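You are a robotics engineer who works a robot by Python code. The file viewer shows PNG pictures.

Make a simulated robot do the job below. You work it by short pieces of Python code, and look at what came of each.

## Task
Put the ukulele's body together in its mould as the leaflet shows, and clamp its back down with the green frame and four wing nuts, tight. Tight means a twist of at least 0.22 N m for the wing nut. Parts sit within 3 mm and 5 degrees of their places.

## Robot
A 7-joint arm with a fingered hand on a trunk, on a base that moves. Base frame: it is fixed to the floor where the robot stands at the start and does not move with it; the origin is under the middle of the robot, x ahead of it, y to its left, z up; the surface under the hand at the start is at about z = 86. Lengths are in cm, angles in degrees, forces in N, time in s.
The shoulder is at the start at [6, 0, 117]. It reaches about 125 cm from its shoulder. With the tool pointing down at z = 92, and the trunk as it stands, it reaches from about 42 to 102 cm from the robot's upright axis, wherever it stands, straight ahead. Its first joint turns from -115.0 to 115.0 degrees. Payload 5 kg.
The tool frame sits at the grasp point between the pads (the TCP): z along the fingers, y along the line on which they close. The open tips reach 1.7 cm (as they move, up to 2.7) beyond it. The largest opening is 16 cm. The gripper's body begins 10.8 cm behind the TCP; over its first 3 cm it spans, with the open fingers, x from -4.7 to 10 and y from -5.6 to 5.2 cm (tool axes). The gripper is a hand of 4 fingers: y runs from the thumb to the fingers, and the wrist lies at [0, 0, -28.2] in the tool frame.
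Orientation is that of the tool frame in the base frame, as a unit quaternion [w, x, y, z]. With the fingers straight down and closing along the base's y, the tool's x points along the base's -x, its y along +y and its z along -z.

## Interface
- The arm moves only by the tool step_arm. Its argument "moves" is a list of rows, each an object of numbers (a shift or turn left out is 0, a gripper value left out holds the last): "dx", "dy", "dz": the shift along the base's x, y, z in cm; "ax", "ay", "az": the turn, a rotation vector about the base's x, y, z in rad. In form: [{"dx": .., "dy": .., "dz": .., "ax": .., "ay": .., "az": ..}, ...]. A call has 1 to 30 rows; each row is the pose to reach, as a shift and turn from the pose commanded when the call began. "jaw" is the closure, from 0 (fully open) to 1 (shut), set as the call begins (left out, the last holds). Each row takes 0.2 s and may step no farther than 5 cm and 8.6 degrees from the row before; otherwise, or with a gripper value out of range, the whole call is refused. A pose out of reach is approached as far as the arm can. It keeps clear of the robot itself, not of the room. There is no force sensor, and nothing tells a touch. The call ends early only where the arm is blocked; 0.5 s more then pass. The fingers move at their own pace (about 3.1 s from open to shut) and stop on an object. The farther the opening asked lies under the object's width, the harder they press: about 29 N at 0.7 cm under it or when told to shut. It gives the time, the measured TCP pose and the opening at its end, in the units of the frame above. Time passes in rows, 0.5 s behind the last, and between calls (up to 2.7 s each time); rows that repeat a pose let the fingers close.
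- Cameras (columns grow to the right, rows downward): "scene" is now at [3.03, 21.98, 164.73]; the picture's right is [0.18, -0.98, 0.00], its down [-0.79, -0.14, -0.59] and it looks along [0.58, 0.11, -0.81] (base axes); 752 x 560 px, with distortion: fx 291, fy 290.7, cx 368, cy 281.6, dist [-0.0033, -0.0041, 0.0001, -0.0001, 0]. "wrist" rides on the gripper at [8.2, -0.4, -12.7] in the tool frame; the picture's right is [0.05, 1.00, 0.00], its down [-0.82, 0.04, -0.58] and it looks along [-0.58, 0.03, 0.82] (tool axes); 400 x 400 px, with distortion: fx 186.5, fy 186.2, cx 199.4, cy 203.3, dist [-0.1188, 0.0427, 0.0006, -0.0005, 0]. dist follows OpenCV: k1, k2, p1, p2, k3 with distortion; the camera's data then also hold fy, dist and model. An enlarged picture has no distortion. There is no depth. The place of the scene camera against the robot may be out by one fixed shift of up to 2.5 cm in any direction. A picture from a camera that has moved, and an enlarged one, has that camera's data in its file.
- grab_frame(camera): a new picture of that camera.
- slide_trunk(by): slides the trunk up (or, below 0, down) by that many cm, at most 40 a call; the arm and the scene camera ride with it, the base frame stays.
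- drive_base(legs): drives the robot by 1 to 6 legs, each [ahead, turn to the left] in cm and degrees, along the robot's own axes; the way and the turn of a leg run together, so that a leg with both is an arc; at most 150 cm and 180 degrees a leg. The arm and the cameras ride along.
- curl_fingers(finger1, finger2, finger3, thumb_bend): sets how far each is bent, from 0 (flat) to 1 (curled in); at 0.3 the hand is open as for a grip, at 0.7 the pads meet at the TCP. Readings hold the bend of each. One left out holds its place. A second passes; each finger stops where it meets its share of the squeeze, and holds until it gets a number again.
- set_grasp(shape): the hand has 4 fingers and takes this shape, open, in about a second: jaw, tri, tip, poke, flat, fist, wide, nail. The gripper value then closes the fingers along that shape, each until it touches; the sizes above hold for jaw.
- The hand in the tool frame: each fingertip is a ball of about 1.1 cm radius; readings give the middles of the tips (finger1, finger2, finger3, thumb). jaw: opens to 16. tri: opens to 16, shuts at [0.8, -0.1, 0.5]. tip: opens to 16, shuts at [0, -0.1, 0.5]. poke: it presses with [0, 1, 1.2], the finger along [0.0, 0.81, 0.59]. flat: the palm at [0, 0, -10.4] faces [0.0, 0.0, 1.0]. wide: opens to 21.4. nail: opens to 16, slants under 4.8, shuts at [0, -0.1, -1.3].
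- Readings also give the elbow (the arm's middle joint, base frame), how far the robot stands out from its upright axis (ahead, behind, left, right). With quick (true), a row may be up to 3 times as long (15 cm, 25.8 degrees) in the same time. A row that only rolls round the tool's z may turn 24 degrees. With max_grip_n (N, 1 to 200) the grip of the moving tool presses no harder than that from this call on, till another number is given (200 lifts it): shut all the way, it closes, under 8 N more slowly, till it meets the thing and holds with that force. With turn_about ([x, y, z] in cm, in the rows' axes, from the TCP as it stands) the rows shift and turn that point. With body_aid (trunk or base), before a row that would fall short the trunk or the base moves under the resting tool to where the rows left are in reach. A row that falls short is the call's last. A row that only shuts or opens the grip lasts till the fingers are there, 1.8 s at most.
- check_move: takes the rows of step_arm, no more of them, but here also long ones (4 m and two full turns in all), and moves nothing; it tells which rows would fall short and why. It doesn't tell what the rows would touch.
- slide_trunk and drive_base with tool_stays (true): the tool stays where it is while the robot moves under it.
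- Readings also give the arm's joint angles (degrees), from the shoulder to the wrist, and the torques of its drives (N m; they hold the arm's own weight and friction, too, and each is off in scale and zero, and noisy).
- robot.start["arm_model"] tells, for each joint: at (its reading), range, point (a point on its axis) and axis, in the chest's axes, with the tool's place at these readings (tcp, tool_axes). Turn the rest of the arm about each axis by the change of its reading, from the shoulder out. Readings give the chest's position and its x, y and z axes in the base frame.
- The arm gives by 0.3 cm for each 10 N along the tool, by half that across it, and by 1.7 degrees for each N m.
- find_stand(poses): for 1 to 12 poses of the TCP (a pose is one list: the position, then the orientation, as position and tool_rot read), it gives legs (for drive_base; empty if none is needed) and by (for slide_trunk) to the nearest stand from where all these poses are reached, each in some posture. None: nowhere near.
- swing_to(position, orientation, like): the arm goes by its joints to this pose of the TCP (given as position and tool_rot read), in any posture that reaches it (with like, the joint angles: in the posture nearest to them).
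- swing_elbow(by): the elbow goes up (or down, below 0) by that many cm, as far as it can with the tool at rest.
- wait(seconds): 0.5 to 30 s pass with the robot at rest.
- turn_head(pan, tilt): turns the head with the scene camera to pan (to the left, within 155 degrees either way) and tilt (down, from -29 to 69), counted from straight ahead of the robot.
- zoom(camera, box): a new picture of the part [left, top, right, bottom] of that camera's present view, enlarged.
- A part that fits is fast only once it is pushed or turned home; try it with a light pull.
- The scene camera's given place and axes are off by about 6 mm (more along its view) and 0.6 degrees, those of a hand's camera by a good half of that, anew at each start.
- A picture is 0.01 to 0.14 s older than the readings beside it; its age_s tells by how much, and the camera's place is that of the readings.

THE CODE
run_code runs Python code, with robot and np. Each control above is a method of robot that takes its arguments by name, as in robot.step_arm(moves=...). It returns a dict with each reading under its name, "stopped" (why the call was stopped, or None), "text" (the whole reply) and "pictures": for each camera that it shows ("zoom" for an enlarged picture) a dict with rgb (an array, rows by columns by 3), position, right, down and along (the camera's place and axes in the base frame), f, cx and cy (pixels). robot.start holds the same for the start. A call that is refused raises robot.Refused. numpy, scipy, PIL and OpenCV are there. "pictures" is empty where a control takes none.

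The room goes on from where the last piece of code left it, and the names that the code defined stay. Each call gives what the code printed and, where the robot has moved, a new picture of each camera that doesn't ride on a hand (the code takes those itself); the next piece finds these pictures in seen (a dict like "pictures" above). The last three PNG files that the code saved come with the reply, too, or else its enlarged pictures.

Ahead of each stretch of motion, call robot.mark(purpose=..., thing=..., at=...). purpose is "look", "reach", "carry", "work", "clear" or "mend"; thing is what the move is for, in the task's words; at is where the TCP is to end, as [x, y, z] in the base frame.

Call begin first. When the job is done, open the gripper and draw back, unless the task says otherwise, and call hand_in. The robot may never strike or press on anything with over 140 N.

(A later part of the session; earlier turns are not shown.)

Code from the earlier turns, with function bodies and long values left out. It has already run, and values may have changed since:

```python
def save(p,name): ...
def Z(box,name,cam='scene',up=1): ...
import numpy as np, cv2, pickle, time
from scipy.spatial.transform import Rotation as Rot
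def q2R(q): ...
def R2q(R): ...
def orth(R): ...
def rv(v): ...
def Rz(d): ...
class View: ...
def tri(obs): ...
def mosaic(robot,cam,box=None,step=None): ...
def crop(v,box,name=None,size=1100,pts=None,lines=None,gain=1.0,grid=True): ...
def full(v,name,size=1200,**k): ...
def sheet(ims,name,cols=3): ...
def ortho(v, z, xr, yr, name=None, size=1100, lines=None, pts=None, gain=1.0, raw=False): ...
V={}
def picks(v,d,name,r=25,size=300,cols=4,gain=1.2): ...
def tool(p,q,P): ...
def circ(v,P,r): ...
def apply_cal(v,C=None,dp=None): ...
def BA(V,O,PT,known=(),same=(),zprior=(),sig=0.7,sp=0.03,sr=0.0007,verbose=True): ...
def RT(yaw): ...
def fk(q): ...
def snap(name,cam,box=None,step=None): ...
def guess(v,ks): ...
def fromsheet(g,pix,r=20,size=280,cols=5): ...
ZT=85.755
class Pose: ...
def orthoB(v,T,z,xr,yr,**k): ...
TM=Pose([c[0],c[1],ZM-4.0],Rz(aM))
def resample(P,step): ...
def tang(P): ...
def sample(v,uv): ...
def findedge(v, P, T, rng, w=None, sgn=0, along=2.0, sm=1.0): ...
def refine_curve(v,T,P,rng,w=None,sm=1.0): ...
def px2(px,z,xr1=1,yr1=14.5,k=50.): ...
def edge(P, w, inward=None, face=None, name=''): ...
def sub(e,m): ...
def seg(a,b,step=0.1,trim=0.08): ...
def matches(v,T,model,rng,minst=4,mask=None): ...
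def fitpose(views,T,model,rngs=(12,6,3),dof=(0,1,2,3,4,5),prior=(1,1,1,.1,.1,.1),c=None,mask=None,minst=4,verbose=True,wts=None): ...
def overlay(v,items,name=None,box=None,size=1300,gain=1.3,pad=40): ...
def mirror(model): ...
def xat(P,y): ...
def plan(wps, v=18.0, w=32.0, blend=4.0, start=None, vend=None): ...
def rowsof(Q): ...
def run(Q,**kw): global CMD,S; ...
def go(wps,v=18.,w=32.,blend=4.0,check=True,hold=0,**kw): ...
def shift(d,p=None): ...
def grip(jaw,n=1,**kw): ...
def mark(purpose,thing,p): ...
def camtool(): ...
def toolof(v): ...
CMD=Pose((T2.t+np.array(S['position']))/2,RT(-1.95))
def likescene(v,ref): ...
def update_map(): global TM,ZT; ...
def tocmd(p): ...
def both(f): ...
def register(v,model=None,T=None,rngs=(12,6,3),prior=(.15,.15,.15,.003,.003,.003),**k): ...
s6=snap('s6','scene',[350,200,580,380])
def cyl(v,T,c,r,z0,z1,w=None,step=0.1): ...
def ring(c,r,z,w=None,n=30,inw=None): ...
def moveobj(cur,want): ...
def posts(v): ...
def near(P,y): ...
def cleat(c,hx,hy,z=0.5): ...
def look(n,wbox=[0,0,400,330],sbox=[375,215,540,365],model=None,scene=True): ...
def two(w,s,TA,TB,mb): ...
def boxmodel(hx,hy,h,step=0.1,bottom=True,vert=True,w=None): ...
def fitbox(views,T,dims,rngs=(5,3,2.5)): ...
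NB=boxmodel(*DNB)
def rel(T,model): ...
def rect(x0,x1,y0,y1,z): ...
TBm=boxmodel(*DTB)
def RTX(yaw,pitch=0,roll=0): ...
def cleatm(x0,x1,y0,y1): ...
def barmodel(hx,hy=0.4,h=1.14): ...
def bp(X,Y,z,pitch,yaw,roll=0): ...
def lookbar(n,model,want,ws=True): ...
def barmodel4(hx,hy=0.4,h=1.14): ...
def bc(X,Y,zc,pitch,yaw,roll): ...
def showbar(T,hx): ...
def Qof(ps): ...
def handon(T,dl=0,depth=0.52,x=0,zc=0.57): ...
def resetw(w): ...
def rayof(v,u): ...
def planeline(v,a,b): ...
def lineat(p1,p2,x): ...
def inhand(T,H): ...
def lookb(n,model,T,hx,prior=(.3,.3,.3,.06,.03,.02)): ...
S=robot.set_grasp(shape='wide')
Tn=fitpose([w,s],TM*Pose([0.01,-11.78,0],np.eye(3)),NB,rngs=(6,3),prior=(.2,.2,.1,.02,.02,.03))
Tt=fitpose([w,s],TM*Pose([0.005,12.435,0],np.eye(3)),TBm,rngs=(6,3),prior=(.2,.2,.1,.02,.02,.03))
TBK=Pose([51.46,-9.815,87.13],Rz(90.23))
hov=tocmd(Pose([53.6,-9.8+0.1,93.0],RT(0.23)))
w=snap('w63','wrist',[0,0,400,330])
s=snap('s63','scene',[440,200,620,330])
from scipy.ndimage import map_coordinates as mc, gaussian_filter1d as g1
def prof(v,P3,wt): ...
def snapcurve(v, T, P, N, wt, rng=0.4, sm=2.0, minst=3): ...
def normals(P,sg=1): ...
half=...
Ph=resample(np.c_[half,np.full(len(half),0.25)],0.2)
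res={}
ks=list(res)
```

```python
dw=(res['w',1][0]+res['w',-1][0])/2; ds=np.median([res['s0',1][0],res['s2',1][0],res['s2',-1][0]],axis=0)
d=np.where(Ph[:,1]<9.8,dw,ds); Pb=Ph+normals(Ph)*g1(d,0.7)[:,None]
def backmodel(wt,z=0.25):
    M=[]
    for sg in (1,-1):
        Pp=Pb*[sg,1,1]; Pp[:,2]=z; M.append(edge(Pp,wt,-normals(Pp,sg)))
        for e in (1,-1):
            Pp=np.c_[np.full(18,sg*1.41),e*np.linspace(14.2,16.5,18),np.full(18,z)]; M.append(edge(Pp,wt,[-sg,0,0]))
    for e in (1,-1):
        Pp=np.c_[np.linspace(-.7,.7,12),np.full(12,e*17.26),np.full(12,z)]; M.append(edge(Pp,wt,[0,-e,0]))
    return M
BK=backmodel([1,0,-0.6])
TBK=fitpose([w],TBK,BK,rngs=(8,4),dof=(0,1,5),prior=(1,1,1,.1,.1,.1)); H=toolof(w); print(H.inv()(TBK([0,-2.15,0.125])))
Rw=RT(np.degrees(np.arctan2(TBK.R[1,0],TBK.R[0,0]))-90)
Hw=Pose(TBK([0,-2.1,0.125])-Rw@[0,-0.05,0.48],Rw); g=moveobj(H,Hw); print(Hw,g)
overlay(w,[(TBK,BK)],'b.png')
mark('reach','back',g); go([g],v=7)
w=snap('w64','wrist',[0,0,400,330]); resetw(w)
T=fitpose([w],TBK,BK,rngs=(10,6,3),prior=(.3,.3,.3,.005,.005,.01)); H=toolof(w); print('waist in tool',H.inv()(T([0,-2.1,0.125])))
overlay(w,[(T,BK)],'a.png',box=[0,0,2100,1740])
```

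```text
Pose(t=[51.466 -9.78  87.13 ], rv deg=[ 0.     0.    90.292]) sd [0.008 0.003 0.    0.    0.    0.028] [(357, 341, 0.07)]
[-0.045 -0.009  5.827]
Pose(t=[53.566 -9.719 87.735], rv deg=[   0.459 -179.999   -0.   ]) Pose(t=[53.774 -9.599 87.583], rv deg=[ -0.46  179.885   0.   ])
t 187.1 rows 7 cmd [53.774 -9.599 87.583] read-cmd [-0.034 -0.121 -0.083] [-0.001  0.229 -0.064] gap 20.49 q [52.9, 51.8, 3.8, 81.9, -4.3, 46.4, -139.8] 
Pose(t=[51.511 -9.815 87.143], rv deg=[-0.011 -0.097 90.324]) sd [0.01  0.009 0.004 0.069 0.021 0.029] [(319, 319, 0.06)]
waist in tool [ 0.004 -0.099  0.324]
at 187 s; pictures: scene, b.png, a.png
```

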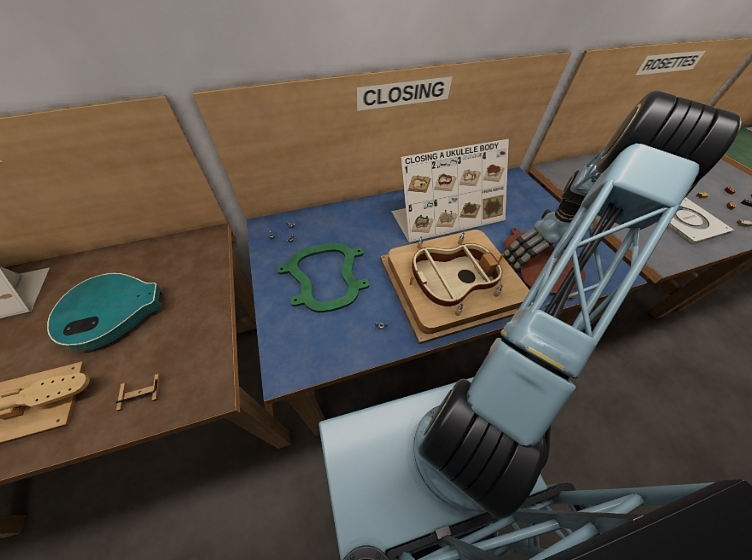

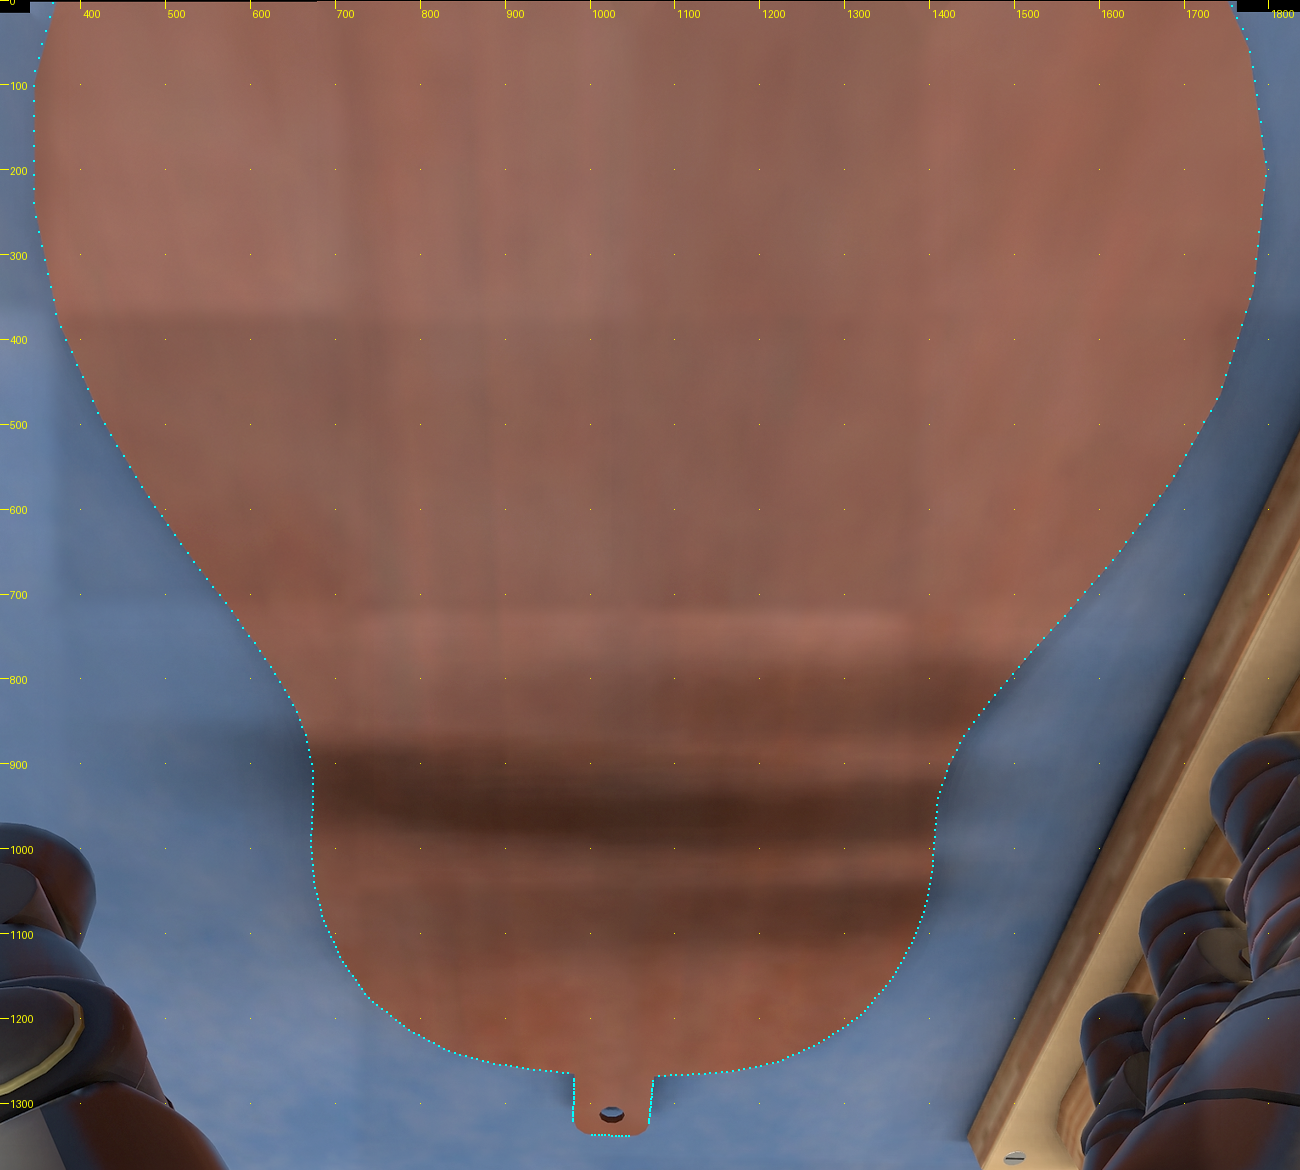

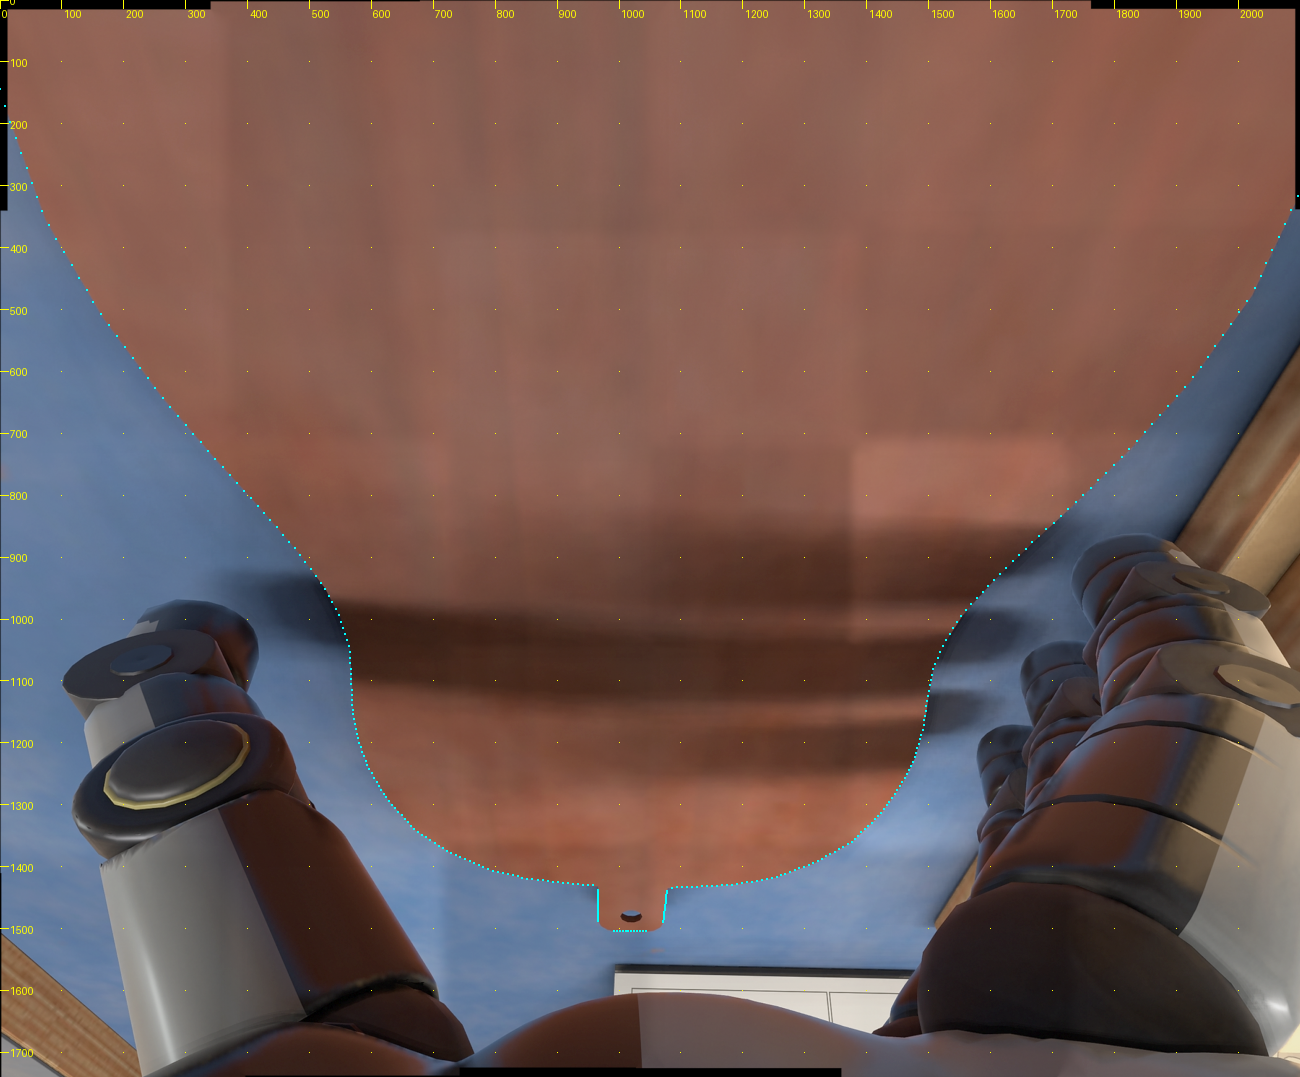

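```python
grip(1.0,9,max_grip_n=7)
w=snap('w65','wrist',[0,0,400,330]); resetw(w)
T=fitpose([w],T,BK,rngs=(16,8,3),prior=(.3,.3,.3,.01,.01,.02)); H=toolof(w); print('waist in tool',H.inv()(T([0,-2.1,0.125])))
overlay(w,[(T,BK)],'a.png',box=[0,300,2100,1600])
```

```text
t 190.2 rows 9 cmd [53.774 -9.599 87.583] read-cmd [ 0.036 -0.061  0.037] [-0.115  0.229  0.051] gap 17.24 q [52.9, 51.7, 3.8, 82.0, -4.3, 46.4, -139.8] 
tips [[3.0, 9.94, 0.11], [0.0, 8.89, 0.72], [-3.0, 9.36, 0.43], [-0.04, -9.94, 0.05]] bend [0.24, 0.31, 0.28, 0.18]
Pose(t=[ 51.485 -10.212  87.13 ], rv deg=[ 0.006 -0.118 90.302]) sd [0.011 0.01  0.004 0.073 0.023 0.031] [(291, 285, 0.08)]
waist in tool [ 0.068 -0.526  0.397]
at 190 s; pictures: scene, a.png
```

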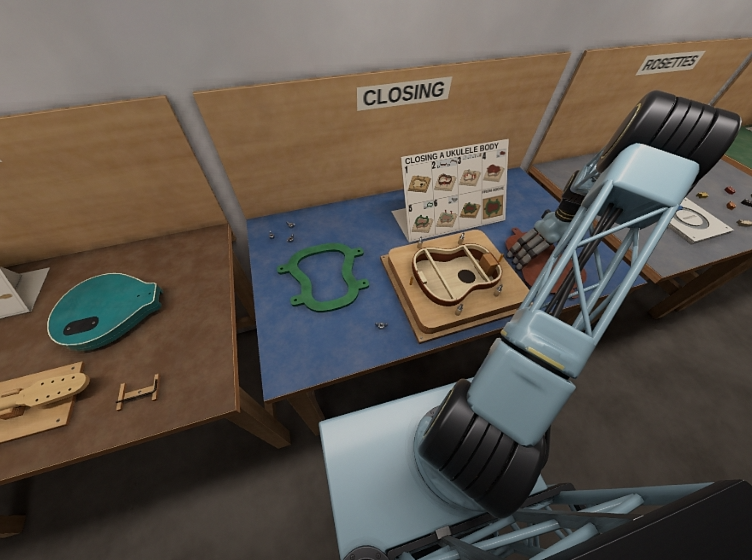

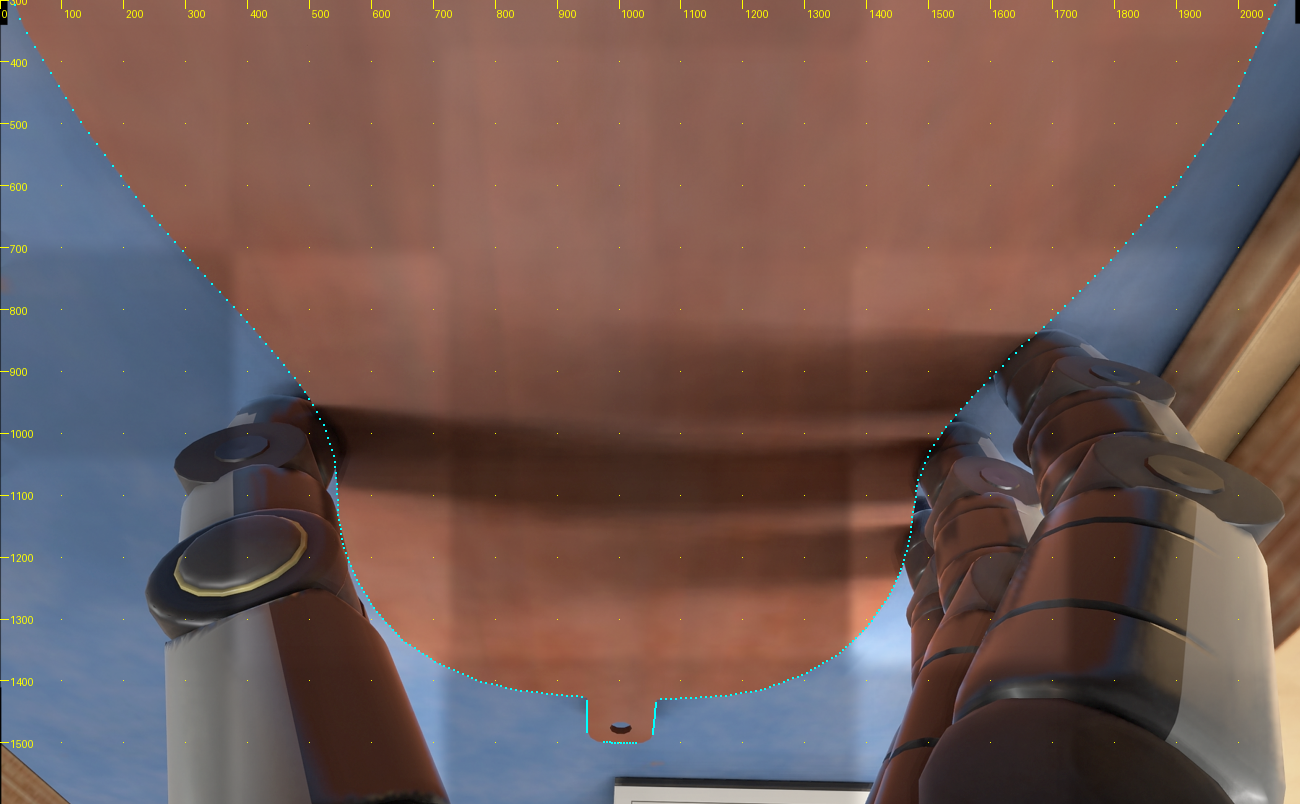

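```python
TH=H.inv()*T
mark('carry','back',shift([0,0,3]))
run(Qof([shift([0,0,z]) for z in (0.3,1.0,2.0,3.0)]),max_grip_n=10)
w=snap('w66','wrist',[0,0,400,330]); resetw(w); H=toolof(w)
T=fitpose([w],H*TH,BK,rngs=(16,8,3),prior=(.3,.3,.3,.05,.05,.02)); print('waist in tool',H.inv()(T([0,-2.1,0.125])),np.degrees(Rot.from_matrix((H*TH).R.T@T.R).as_rotvec())); print(S['fingertips'])
s=snap('s66','scene',[440,200,620,330]); likescene(s,s6)
overlay(w,[(T,BK)],'a.png',box=[0,300,2100,1600]); overlay(s,[(T,BK)],'b.png')
```

```text
t 191.5 rows 4 cmd [53.774 -9.599 90.583] read-cmd [-0.224 -0.041 -0.043] [-0.115  0.229 -0.064] gap 15.54 q [53.2, 49.5, 4.1, 82.2, -4.3, 48.4, -139.8] 
Pose(t=[ 51.268 -10.071  90.138], rv deg=[-0.808 -0.229 90.427]) sd [0.25  0.184 0.272 1.359 1.008 1.073] [(8, 7, 0.13)]
waist in tool [ 0.155 -0.389  0.327] [-0.587  0.448  0.185]
[[3.0, 9.12, 0.56], [-0.05, 8.18, 0.85], [-3.08, 8.38, 0.84], [0.04, -8.63, 0.62]]
at 195 s; pictures: scene, a.png, b.png
```

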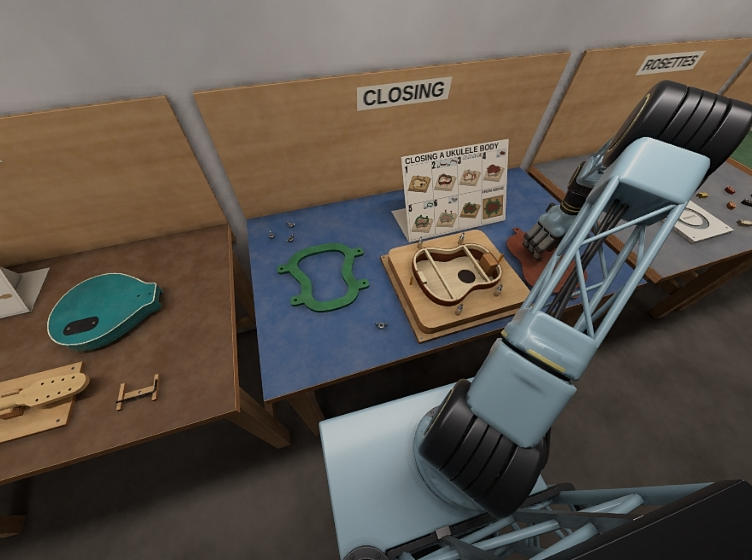

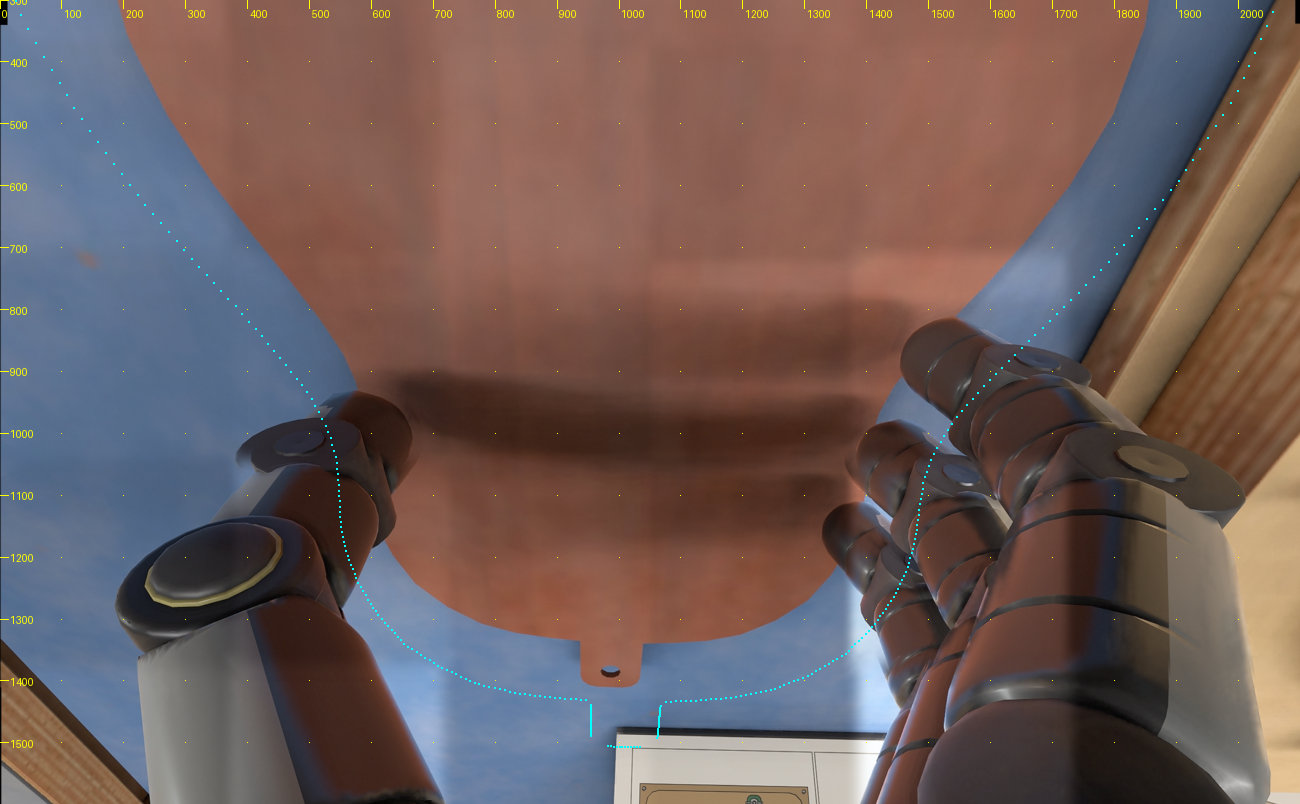

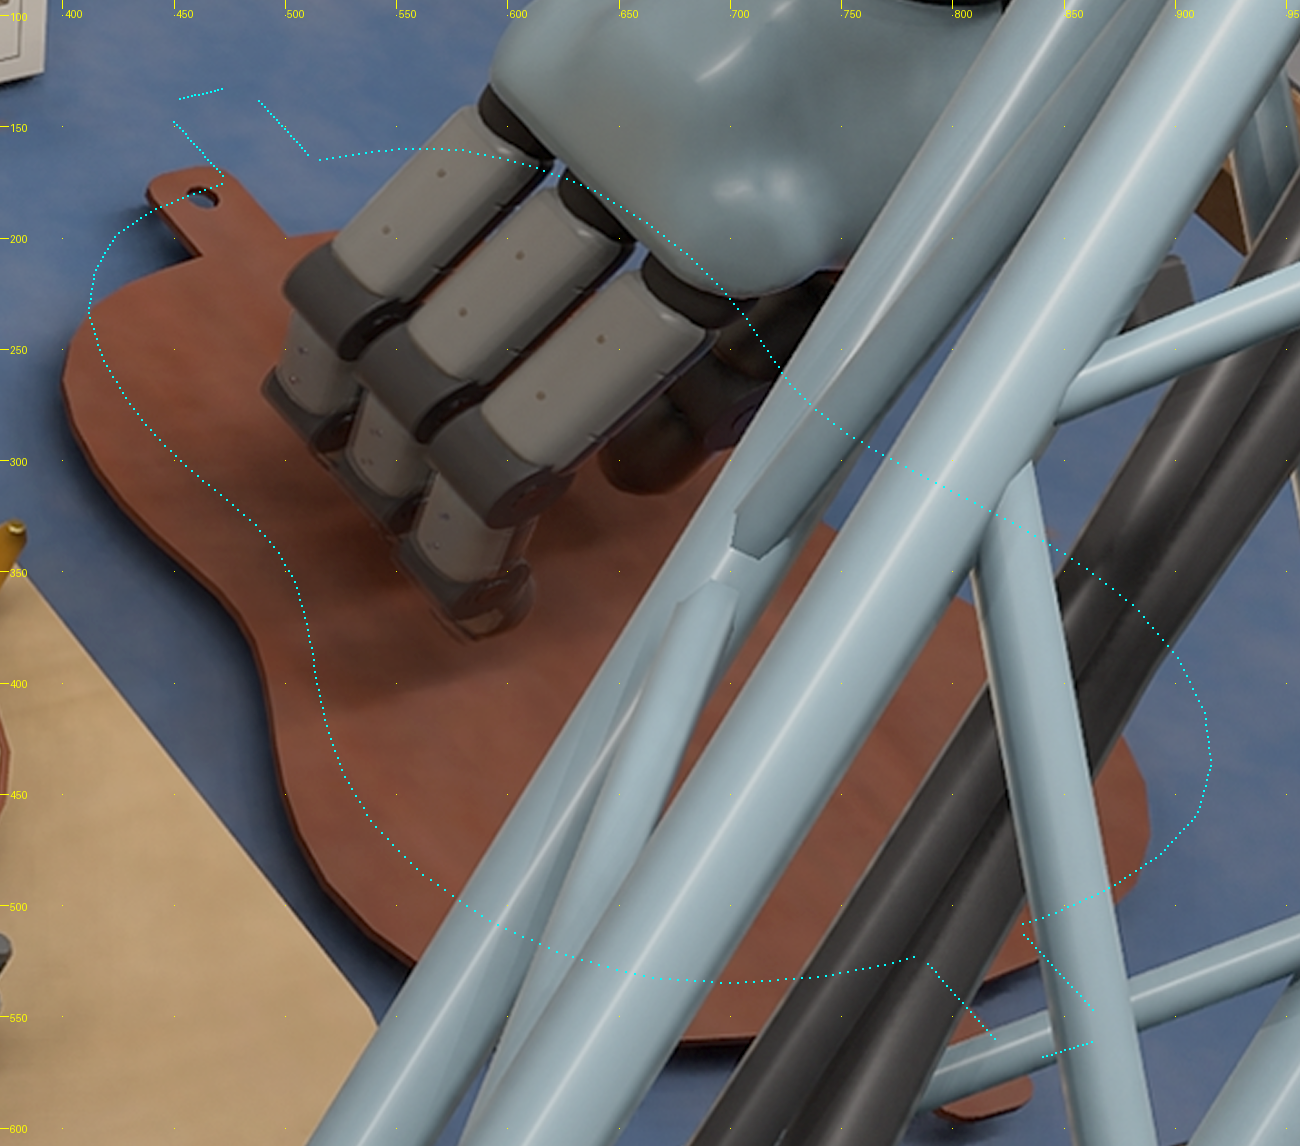

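```python
Tg=toolof(V['w65'])*TH
T=fitpose([w],Tg,BK,rngs=(30,16,8,3),prior=(.5,.5,.3,.01,.01,.02)); print(Tg,T)
S=robot.grab_frame(camera='wrist') if False else S
v=V['w65']
sheet([crop(v,[260,860,660,1260],size=750,gain=2.0),crop(v,[1420,780,1900,1260],size=750,gain=2.0)],'a.png',2)
overlay(w,[(T,BK)],'b.png',box=[0,300,2100,1600])
for k in ('w64','w65','w66'): print(V[k].S['joint torques'])
```

```text
Pose(t=[ 51.481 -10.548  87.239], rv deg=[ 0.027 -0.139 89.386]) sd [0.01  0.011 0.004 0.093 0.033 0.035] [(278, 278, 0.14)]
Pose(t=[ 51.485 -10.212  87.13 ], rv deg=[ 0.006 -0.118 90.302]) Pose(t=[ 51.481 -10.548  87.239], rv deg=[ 0.027 -0.139 89.386])
[-1.86, -45.78, 2.31, -10.47, -0.09, 0.35, 0.33]
[-0.06, -42.72, 2.99, -11.35, -0.11, 0.28, 0.13]
[-0.3, -43.53, 3.32, -11.94, 0.04, 0.15, 0.1]
at 195 s; pictures: a.png, b.png
```

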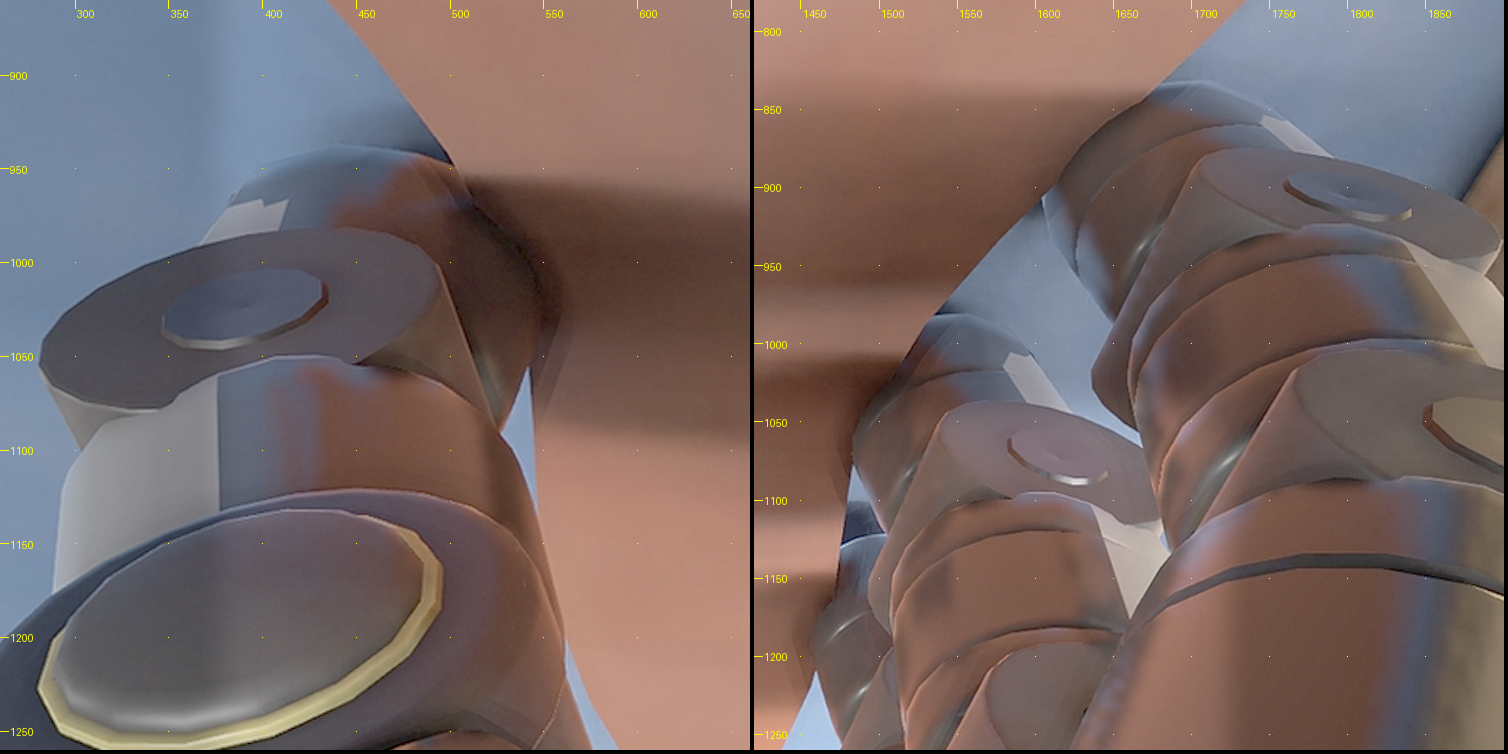

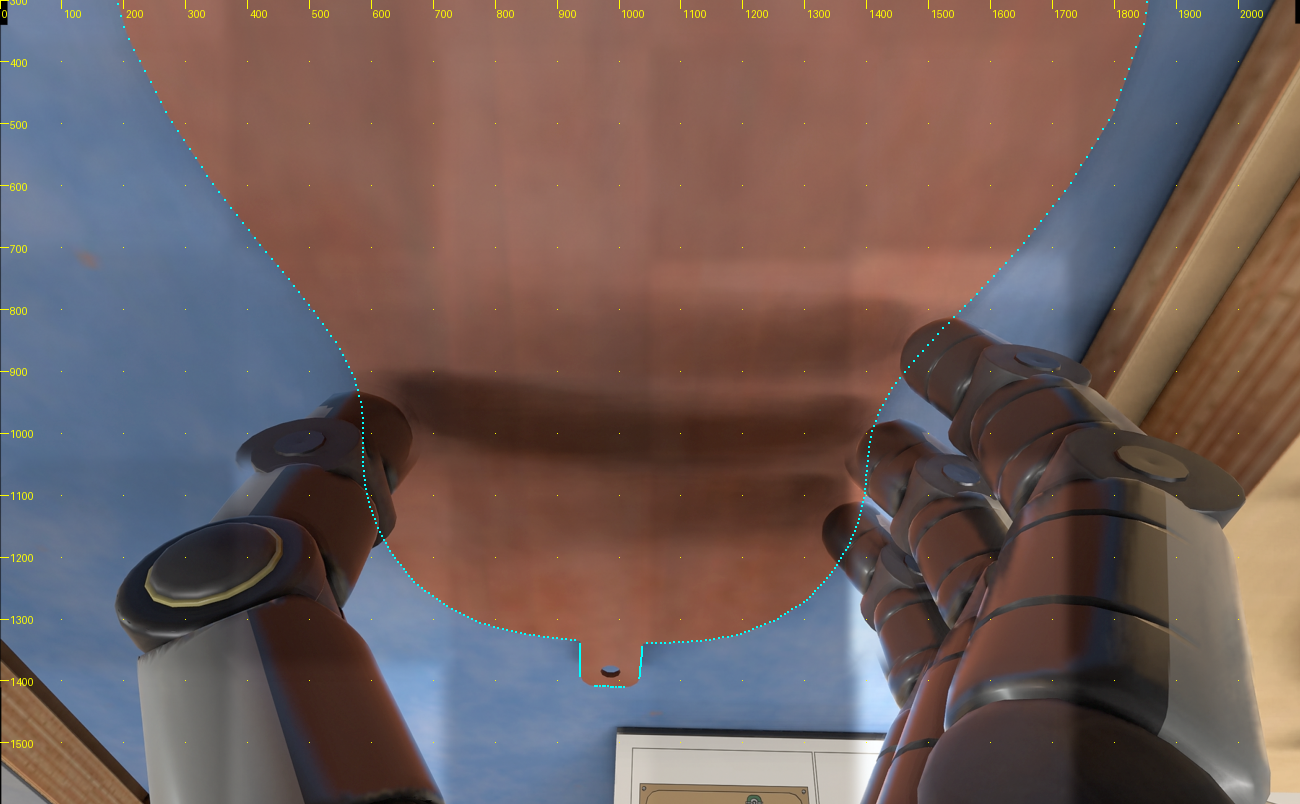

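```python
def toolpt(v,u,x):
    C=camtool(); d=C.R@np.array([(u[0]-v.cx)/v.f,(u[1]-v.cy)/v.f,1.0]); return (C.t+d*(x-C.t[0])/d[0]).round(2)
v=V['w65']
for nm,u,xs in (('thumb dist',(385,1028),(1.1,1.3,1.5)),('thumb knuckle',(365,1185),(1.3,1.5,1.7)),('f1 dist',(1800,908),(4.0,4.2,4.4)),('f2 dist',(1615,1072),(1.0,1.2,1.4)),('f1 knuckle',(1912,1058),(4.1,4.3,4.5))):
    print(nm,[toolpt(v,u,x).tolist() for x in xs])
v=V['w42']
for nm,u,xs in (('thumb dist',(793,1018),(1.1,1.3,1.5)),('thumb knuckle',(515,1160),(1.3,1.5,1.7)),('f1 dist',(1392,848),(4.0,4.2,4.4)),('f2 dist',(1335,1033),(1.0,1.2,1.4)),('f1 knuckle',(1645,988),(4.1,4.3,4.5))):
    print(nm,[toolpt(v,u,x).tolist() for x in xs])
ims=[]
for k in ('w1','w2','w17','w18','w19','w52','w62'):
    v=V[k]; u=v.proj(np.array([[33,-23,86],[70,-23,86],[70,3,86],[33,3,86.]])); print(k,u.round().tolist(),v.pos.round())
```

```text
thumb dist [[1.1, -9.61, -2.03], [1.3, -9.37, -2.32], [1.5, -9.12, -2.62]]
thumb knuckle [[1.3, -7.77, -5.45], [1.5, -7.57, -5.66], [1.7, -7.37, -5.86]]
f1 dist [[4.0, 9.5, -2.22], [4.2, 9.05, -2.69], [4.4, 8.61, -3.17]]
f2 dist [[1.0, 8.58, -1.74], [1.2, 8.33, -2.04], [1.4, 8.09, -2.33]]
f1 knuckle [[4.1, 7.93, -5.92], [4.3, 7.54, -6.23], [4.5, 7.15, -6.55]]
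thumb dist [[1.1, -3.99, -1.32], [1.3, -3.89, -1.63], [1.5, -3.8, -1.95]]
thumb knuckle [[1.3, -6.36, -4.95], [1.5, -6.2, -5.17], [1.7, -6.04, -5.39]]
f1 dist [[4.0, 4.59, -0.77], [4.2, 4.36, -1.31], [4.4, 4.13, -1.85]]
f2 dist [[1.0, 4.45, -0.95], [1.2, 4.32, -1.27], [1.4, 4.18, -1.59]]
f1 knuckle [[4.1, 5.97, -4.76], [4.3, 5.68, -5.13], [4.5, 5.38, -5.5]]
w1 [[-4522.0, -1189.0], [-1476.0, 751.0], [-857.0, 762.0], [-3098.0, -1125.0]] [ 57.  86. 126.]
w2 [[-4033.0, -874.0], [-1371.0, 819.0], [-780.0, 828.0], [-2747.0, -825.0]] [ 54.  86. 126.]
w17 [[-33033.0, -19473.0], [-1310.0, 471.0], [-358.0, 394.0], [-46809.0, -49535.0]] [ 67.  38. 109.]
w18 [[461.0, 1472.0], [1023.0, 1439.0], [977.0, 1238.0], [223.0, 1285.0]] [ 76.  47. 108.]
w19 [[-66.0, 1477.0], [501.0, 1443.0], [452.0, 1242.0], [-311.0, 1292.0]] [ 76.  46. 107.]
w52 [[-2211.0, -609.0], [-375.0, 1097.0], [277.0, 1121.0], [-614.0, -460.0]] [ 45.  34. 116.]
w62 [[-820.0, -402.0], [165.0, 1105.0], [771.0, 1129.0], [544.0, -276.0]] [ 44.  14. 117.]
at 195 s; pictures: none, as the robot has not moved
```

```python
TBK=Pose([T.t[0],T.t[1],87.13],Rz(89.39))
yaw=-0.61
Rw=RTX(yaw,0,0)@rv([0,np.radians(-2.2),0])@rv([np.radians(-1.8),0,0])
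tips=np.array([[3,9.75,0.22],[0,8.85,0.72],[-3,9.35,0.44],[0,-9.85,0.12]])
print((tips@Rw.T)[:,2])
wa=TBK([0,-2.4,0.125]); t=wa-Rw@[0,-0.5,0.4]; t[2]=ZT+1.08-(Rw@tips[1])[2]
Hw=Pose(t,Rw); print(Hw(tips)[:,2]-ZT, 'plate mid',wa[2]-ZT,Hw.inv()(wa))
g=Pose(Hw.t-[-0.15,-0.1,0.03],Hw.R); print(g,CMD)
```

```text
[-0.029 -0.441 -0.031 -0.429]
[1.492 1.08  1.491 1.092] plate mid 1.354387438432255 [-0.01  -0.492  0.152]
Pose(t=[54.02  -9.986 87.392], rv deg=[  0.893 177.767   2.774]) Pose(t=[53.774 -9.599 90.583], rv deg=[ -0.46  179.885   0.   ])
at 195 s; pictures: none, as the robot has not moved
```

```python
mark('mend','back',g)
h=Pose(g.t+[0,0,3.3],g.R)
ps=[Pose(CMD.t+(h.t-CMD.t)*u,Rot.from_matrix([CMD.R,h.R]).mean([1-u+1e-9,u]).as_matrix()) for u in np.linspace(0,1,18)[1:]]
run(Qof(ps),jaw=0.04,max_grip_n=200); print(S['fingertips'])
assert S['finger_gap']>19.8
go([g],v=5)
w=snap('w67','wrist',[0,0,400,330]); resetw(w)
T=fitpose([w],TBK,BK,rngs=(16,8,3),prior=(.3,.3,.3,.005,.005,.01)); H=toolof(w); print('waist in tool',H.inv()(T([0,-2.4,0.125])))
overlay(w,[(T,BK)],'a.png',box=[0,300,2100,1600],size=900)
```

```text
t 199.0 rows 17 cmd [54.02  -9.986 90.692] read-cmd [-0.11  -0.014  0.148] [-0.189  0.257  0.347] gap 20.67 q [55.1, 50.0, 5.7, 81.0, -2.6, 49.3, -141.3] 
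[[3.0, 11.28, -0.82], [0.02, 11.21, -0.9], [-2.99, 11.34, -0.93], [-0.05, -11.5, -1.25]]
t 200.5 rows 6 cmd [54.02  -9.986 87.392] read-cmd [-0.14  -0.074  0.118] [ 0.048  0.149 -0.109] gap 20.67 q [55.3, 52.5, 5.9, 80.9, -2.7, 46.9, -141.2] 
Pose(t=[ 51.344 -10.514  87.211], rv deg=[ 0.089 -0.024 89.294]) sd [0.011 0.009 0.005 0.068 0.022 0.03 ] [(307, 307, 0.07)]
waist in tool [ 0.065 -0.481  0.152]
at 200 s; pictures: scene, a.png
```

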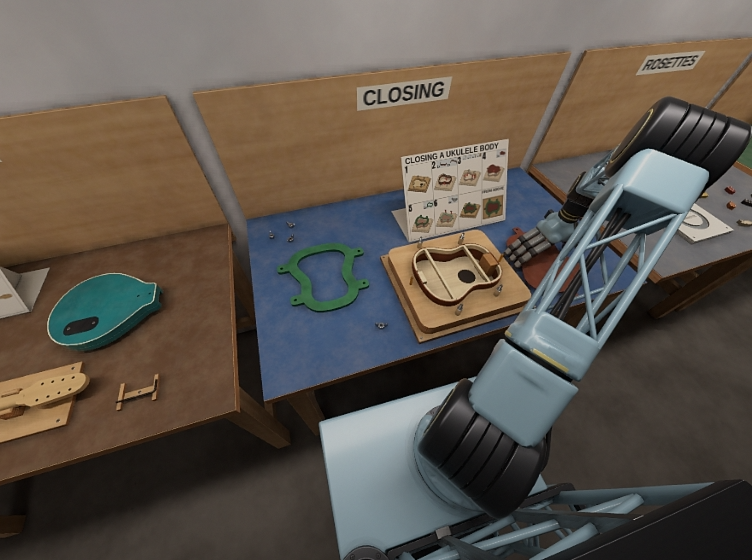

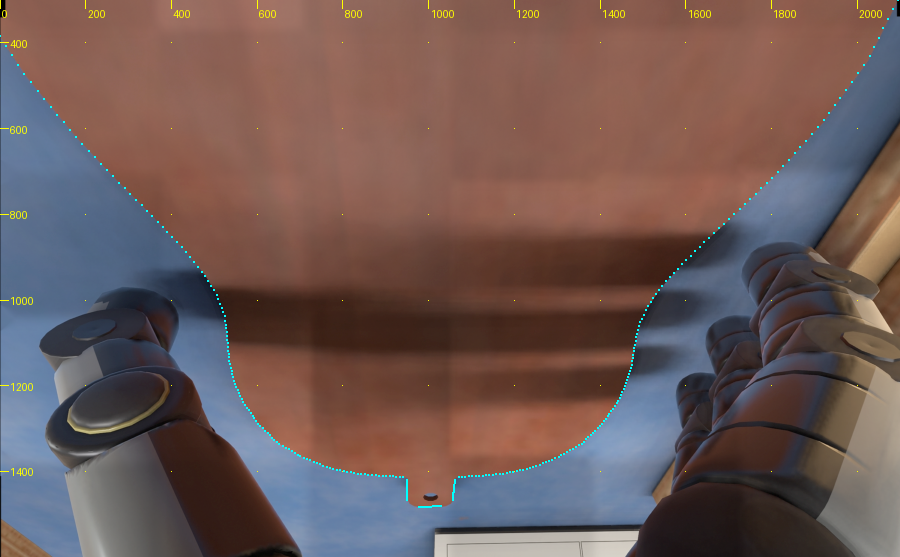

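```python
grip(1.0,11,max_grip_n=200); print(S['joint torques'])
w=snap('w68','wrist',[0,0,400,330]); resetw(w)
def bkinfo(T,H):
    r=H.inv()*T; print('waist in tool',r([0,-2.4,0.125]).round(3),' tips in plate frame',(T.inv()*H)(np.array(S['fingertips'])).round(2).tolist(), 'tilt',np.degrees(T.R[2,:2]).round(2))
T=fitpose([w],T,BK,rngs=(24,12,6,3),prior=(.3,.3,.3,.01,.01,.02)); H=toolof(w); bkinfo(T,H)
overlay(w,[(T,BK)],'a.png',box=[0,300,2100,1600])
```

```text
t 204.1 rows 11 cmd [54.02  -9.986 87.392] read-cmd [-0.11  -0.184  0.248] [-0.413  0.035 -0.005] gap 16.12 q [55.1, 52.3, 5.8, 81.1, -2.8, 46.7, -141.0] 
tips [[2.95, 9.61, 0.28], [0.0, 8.71, 0.66], [-3.0, 9.3, 0.42], [0.05, -9.9, 0.12]] bend [0.26, 0.32, 0.28, 0.17]
[-2.43, -41.86, 3.8, -10.72, 0.3, 0.34, 0.16]
Pose(t=[ 51.306 -10.617  87.112], rv deg=[ 0.151 -0.196 89.706]) sd [0.015 0.01  0.006 0.073 0.023 0.032] [(260, 257, 0.08)]
waist in tool [ 0.124 -0.517  0.312]  tips in plate frame [[10.14, 0.38, 0.29], [9.23, -2.58, 0.0], [9.8, -5.57, 0.37], [-9.39, -2.43, 0.09]] tilt [ 0.22 -0.03]
at 204 s; pictures: scene, a.png
```

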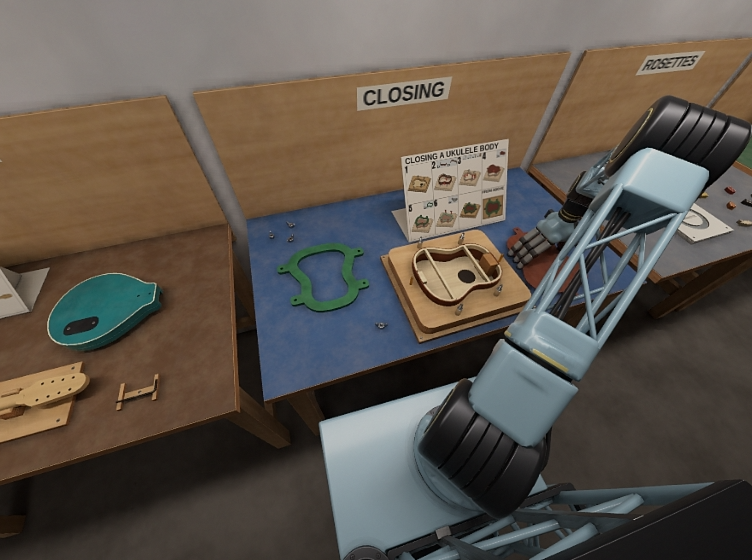

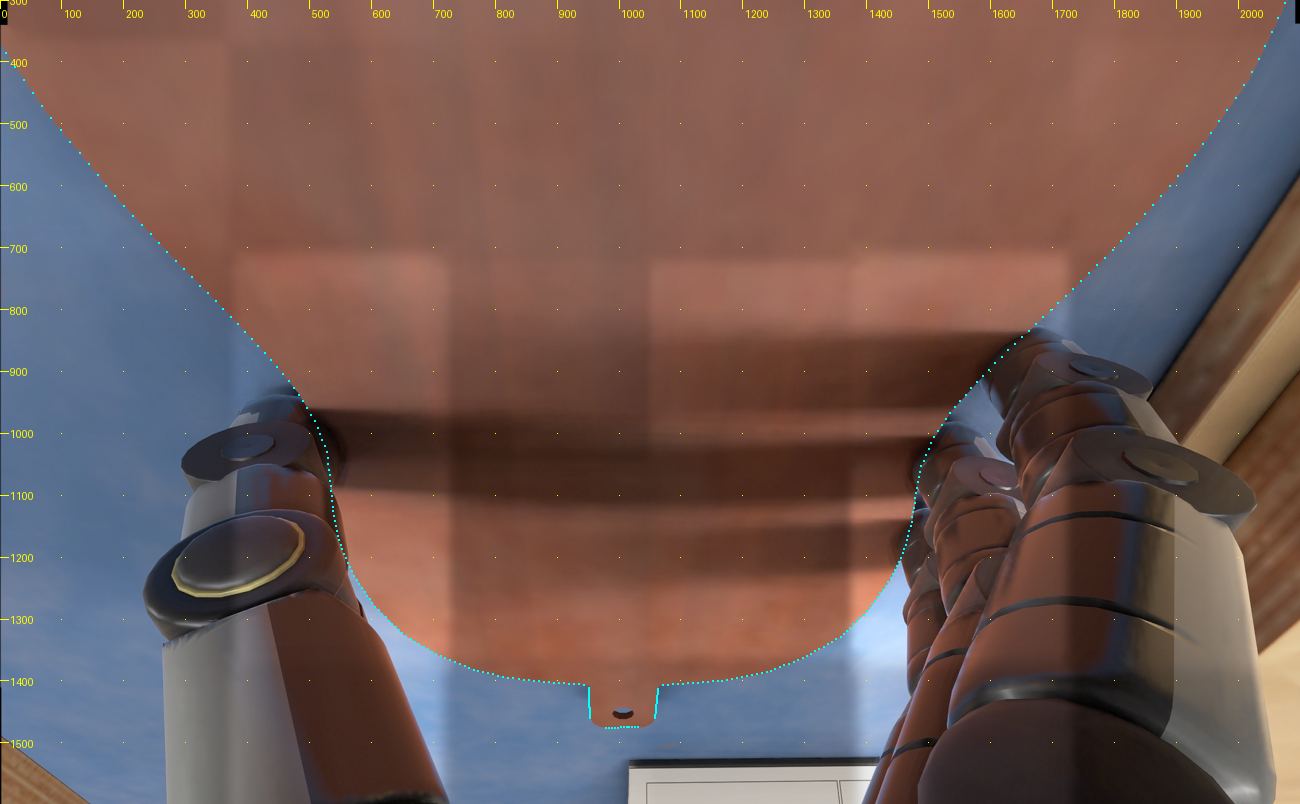

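```python
TH=H.inv()*T
mark('carry','back',shift([0,0,1]))
run(Qof([shift([0,0,z]) for z in (0.15,0.35,0.6,0.85,1.0)])); print(S['fingertips'],S['joint torques'])
w=snap('w69','wrist',[0,0,400,330]); resetw(w); H=toolof(w)
T=fitpose([w],H*TH,BK,rngs=(30,16,8,3),prior=(.3,.3,.3,.05,.05,.02)); bkinfo(T,H)
overlay(w,[(T,BK)],'a.png',box=[0,300,2100,1600])
```

```text
t 205.6 rows 5 cmd [54.02  -9.986 88.392] read-cmd [-0.02  -0.194  0.768] [-1.901 -0.185 -0.152] gap 15.2 q [54.6, 50.7, 5.4, 82.1, -3.4, 45.9, -140.3] 
[[3.03, 7.78, 1.07], [0.06, 6.74, 1.01], [-2.94, 7.26, 1.05], [0.03, -7.45, 1.03]] [-0.04, -31.28, 2.65, -4.25, 0.61, 1.25, 0.06]
Pose(t=[ 51.233 -10.735  87.961], rv deg=[ 0.879 -0.312 89.829]) sd [0.042 0.04  0.019 0.227 0.151 0.146] [(71, 48, 0.56)]
waist in tool [ 0.257 -0.629  0.739]  tips in plate frame [[8.43, 0.29, -0.32], [7.37, -2.67, -0.12], [7.86, -5.67, -0.02], [-6.82, -2.59, -0.17]] tilt [0.76 0.36]
at 206 s; pictures: scene, a.png
```

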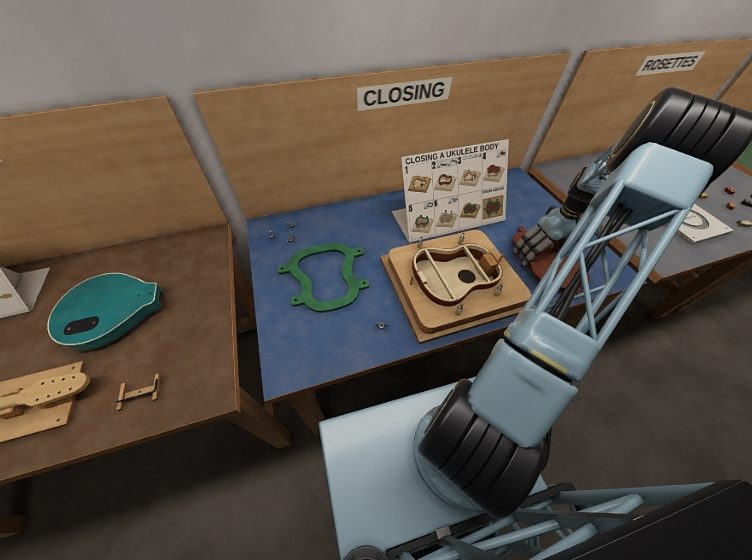

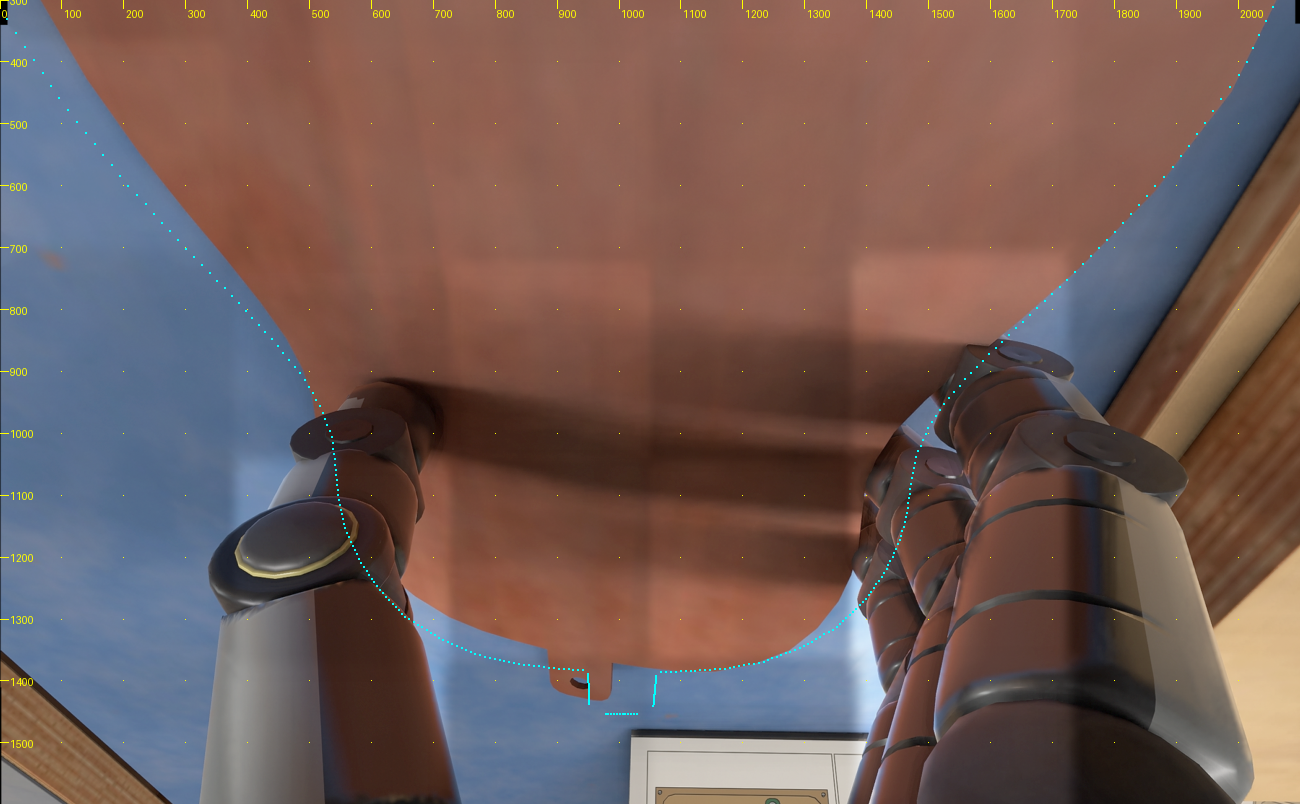

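```python
T0=H*TH
best=None
for ro in (4,7,10):
  for dy in (-1,-2):
    Tg=Pose(T0.t+[0,dy,-0.8],rv([np.radians(ro),0,0])@T0.R)
    Tt=fitpose([w],Tg,BK,rngs=(40,25,12,6,3),prior=(1,1,1,.1,.1,.05),verbose=False)
    m=matches(w,Tt,BK,3); n=len(m[0]) if m is not None else 0
    print(ro,dy,n,Tt)
    if best is None or n>best[0]: best=(n,Tt)
T=best[1]; bkinfo(T,H)
s=snap('s69','scene',[440,200,620,330]); likescene(s,s6)
overlay(w,[(T,BK)],'a.png',box=[0,0,2100,1600]); overlay(s,[(T,BK)],'b.png')
```

```text
4 -1 268 Pose(t=[ 51.254 -12.256  87.532], rv deg=[10.328 -7.924 88.195])
4 -2 268 Pose(t=[ 51.254 -12.256  87.532], rv deg=[10.328 -7.925 88.195])
7 -1 268 Pose(t=[ 51.254 -12.256  87.532], rv deg=[10.328 -7.925 88.195])
7 -2 268 Pose(t=[ 51.254 -12.256  87.532], rv deg=[10.329 -7.925 88.195])
10 -1 268 Pose(t=[ 51.254 -12.256  87.532], rv deg=[10.329 -7.925 88.195])
10 -2 268 Pose(t=[ 51.254 -12.256  87.532], rv deg=[10.33  -7.926 88.195])
waist in tool [ 0.237 -2.228  1.203]  tips in plate frame [[9.78, 0.52, -1.81], [8.85, -2.45, -1.36], [9.43, -5.44, -1.3], [-5.09, -2.66, 1.29]] tilt [11.56  1.67]
at 206 s; pictures: a.png, b.png
```

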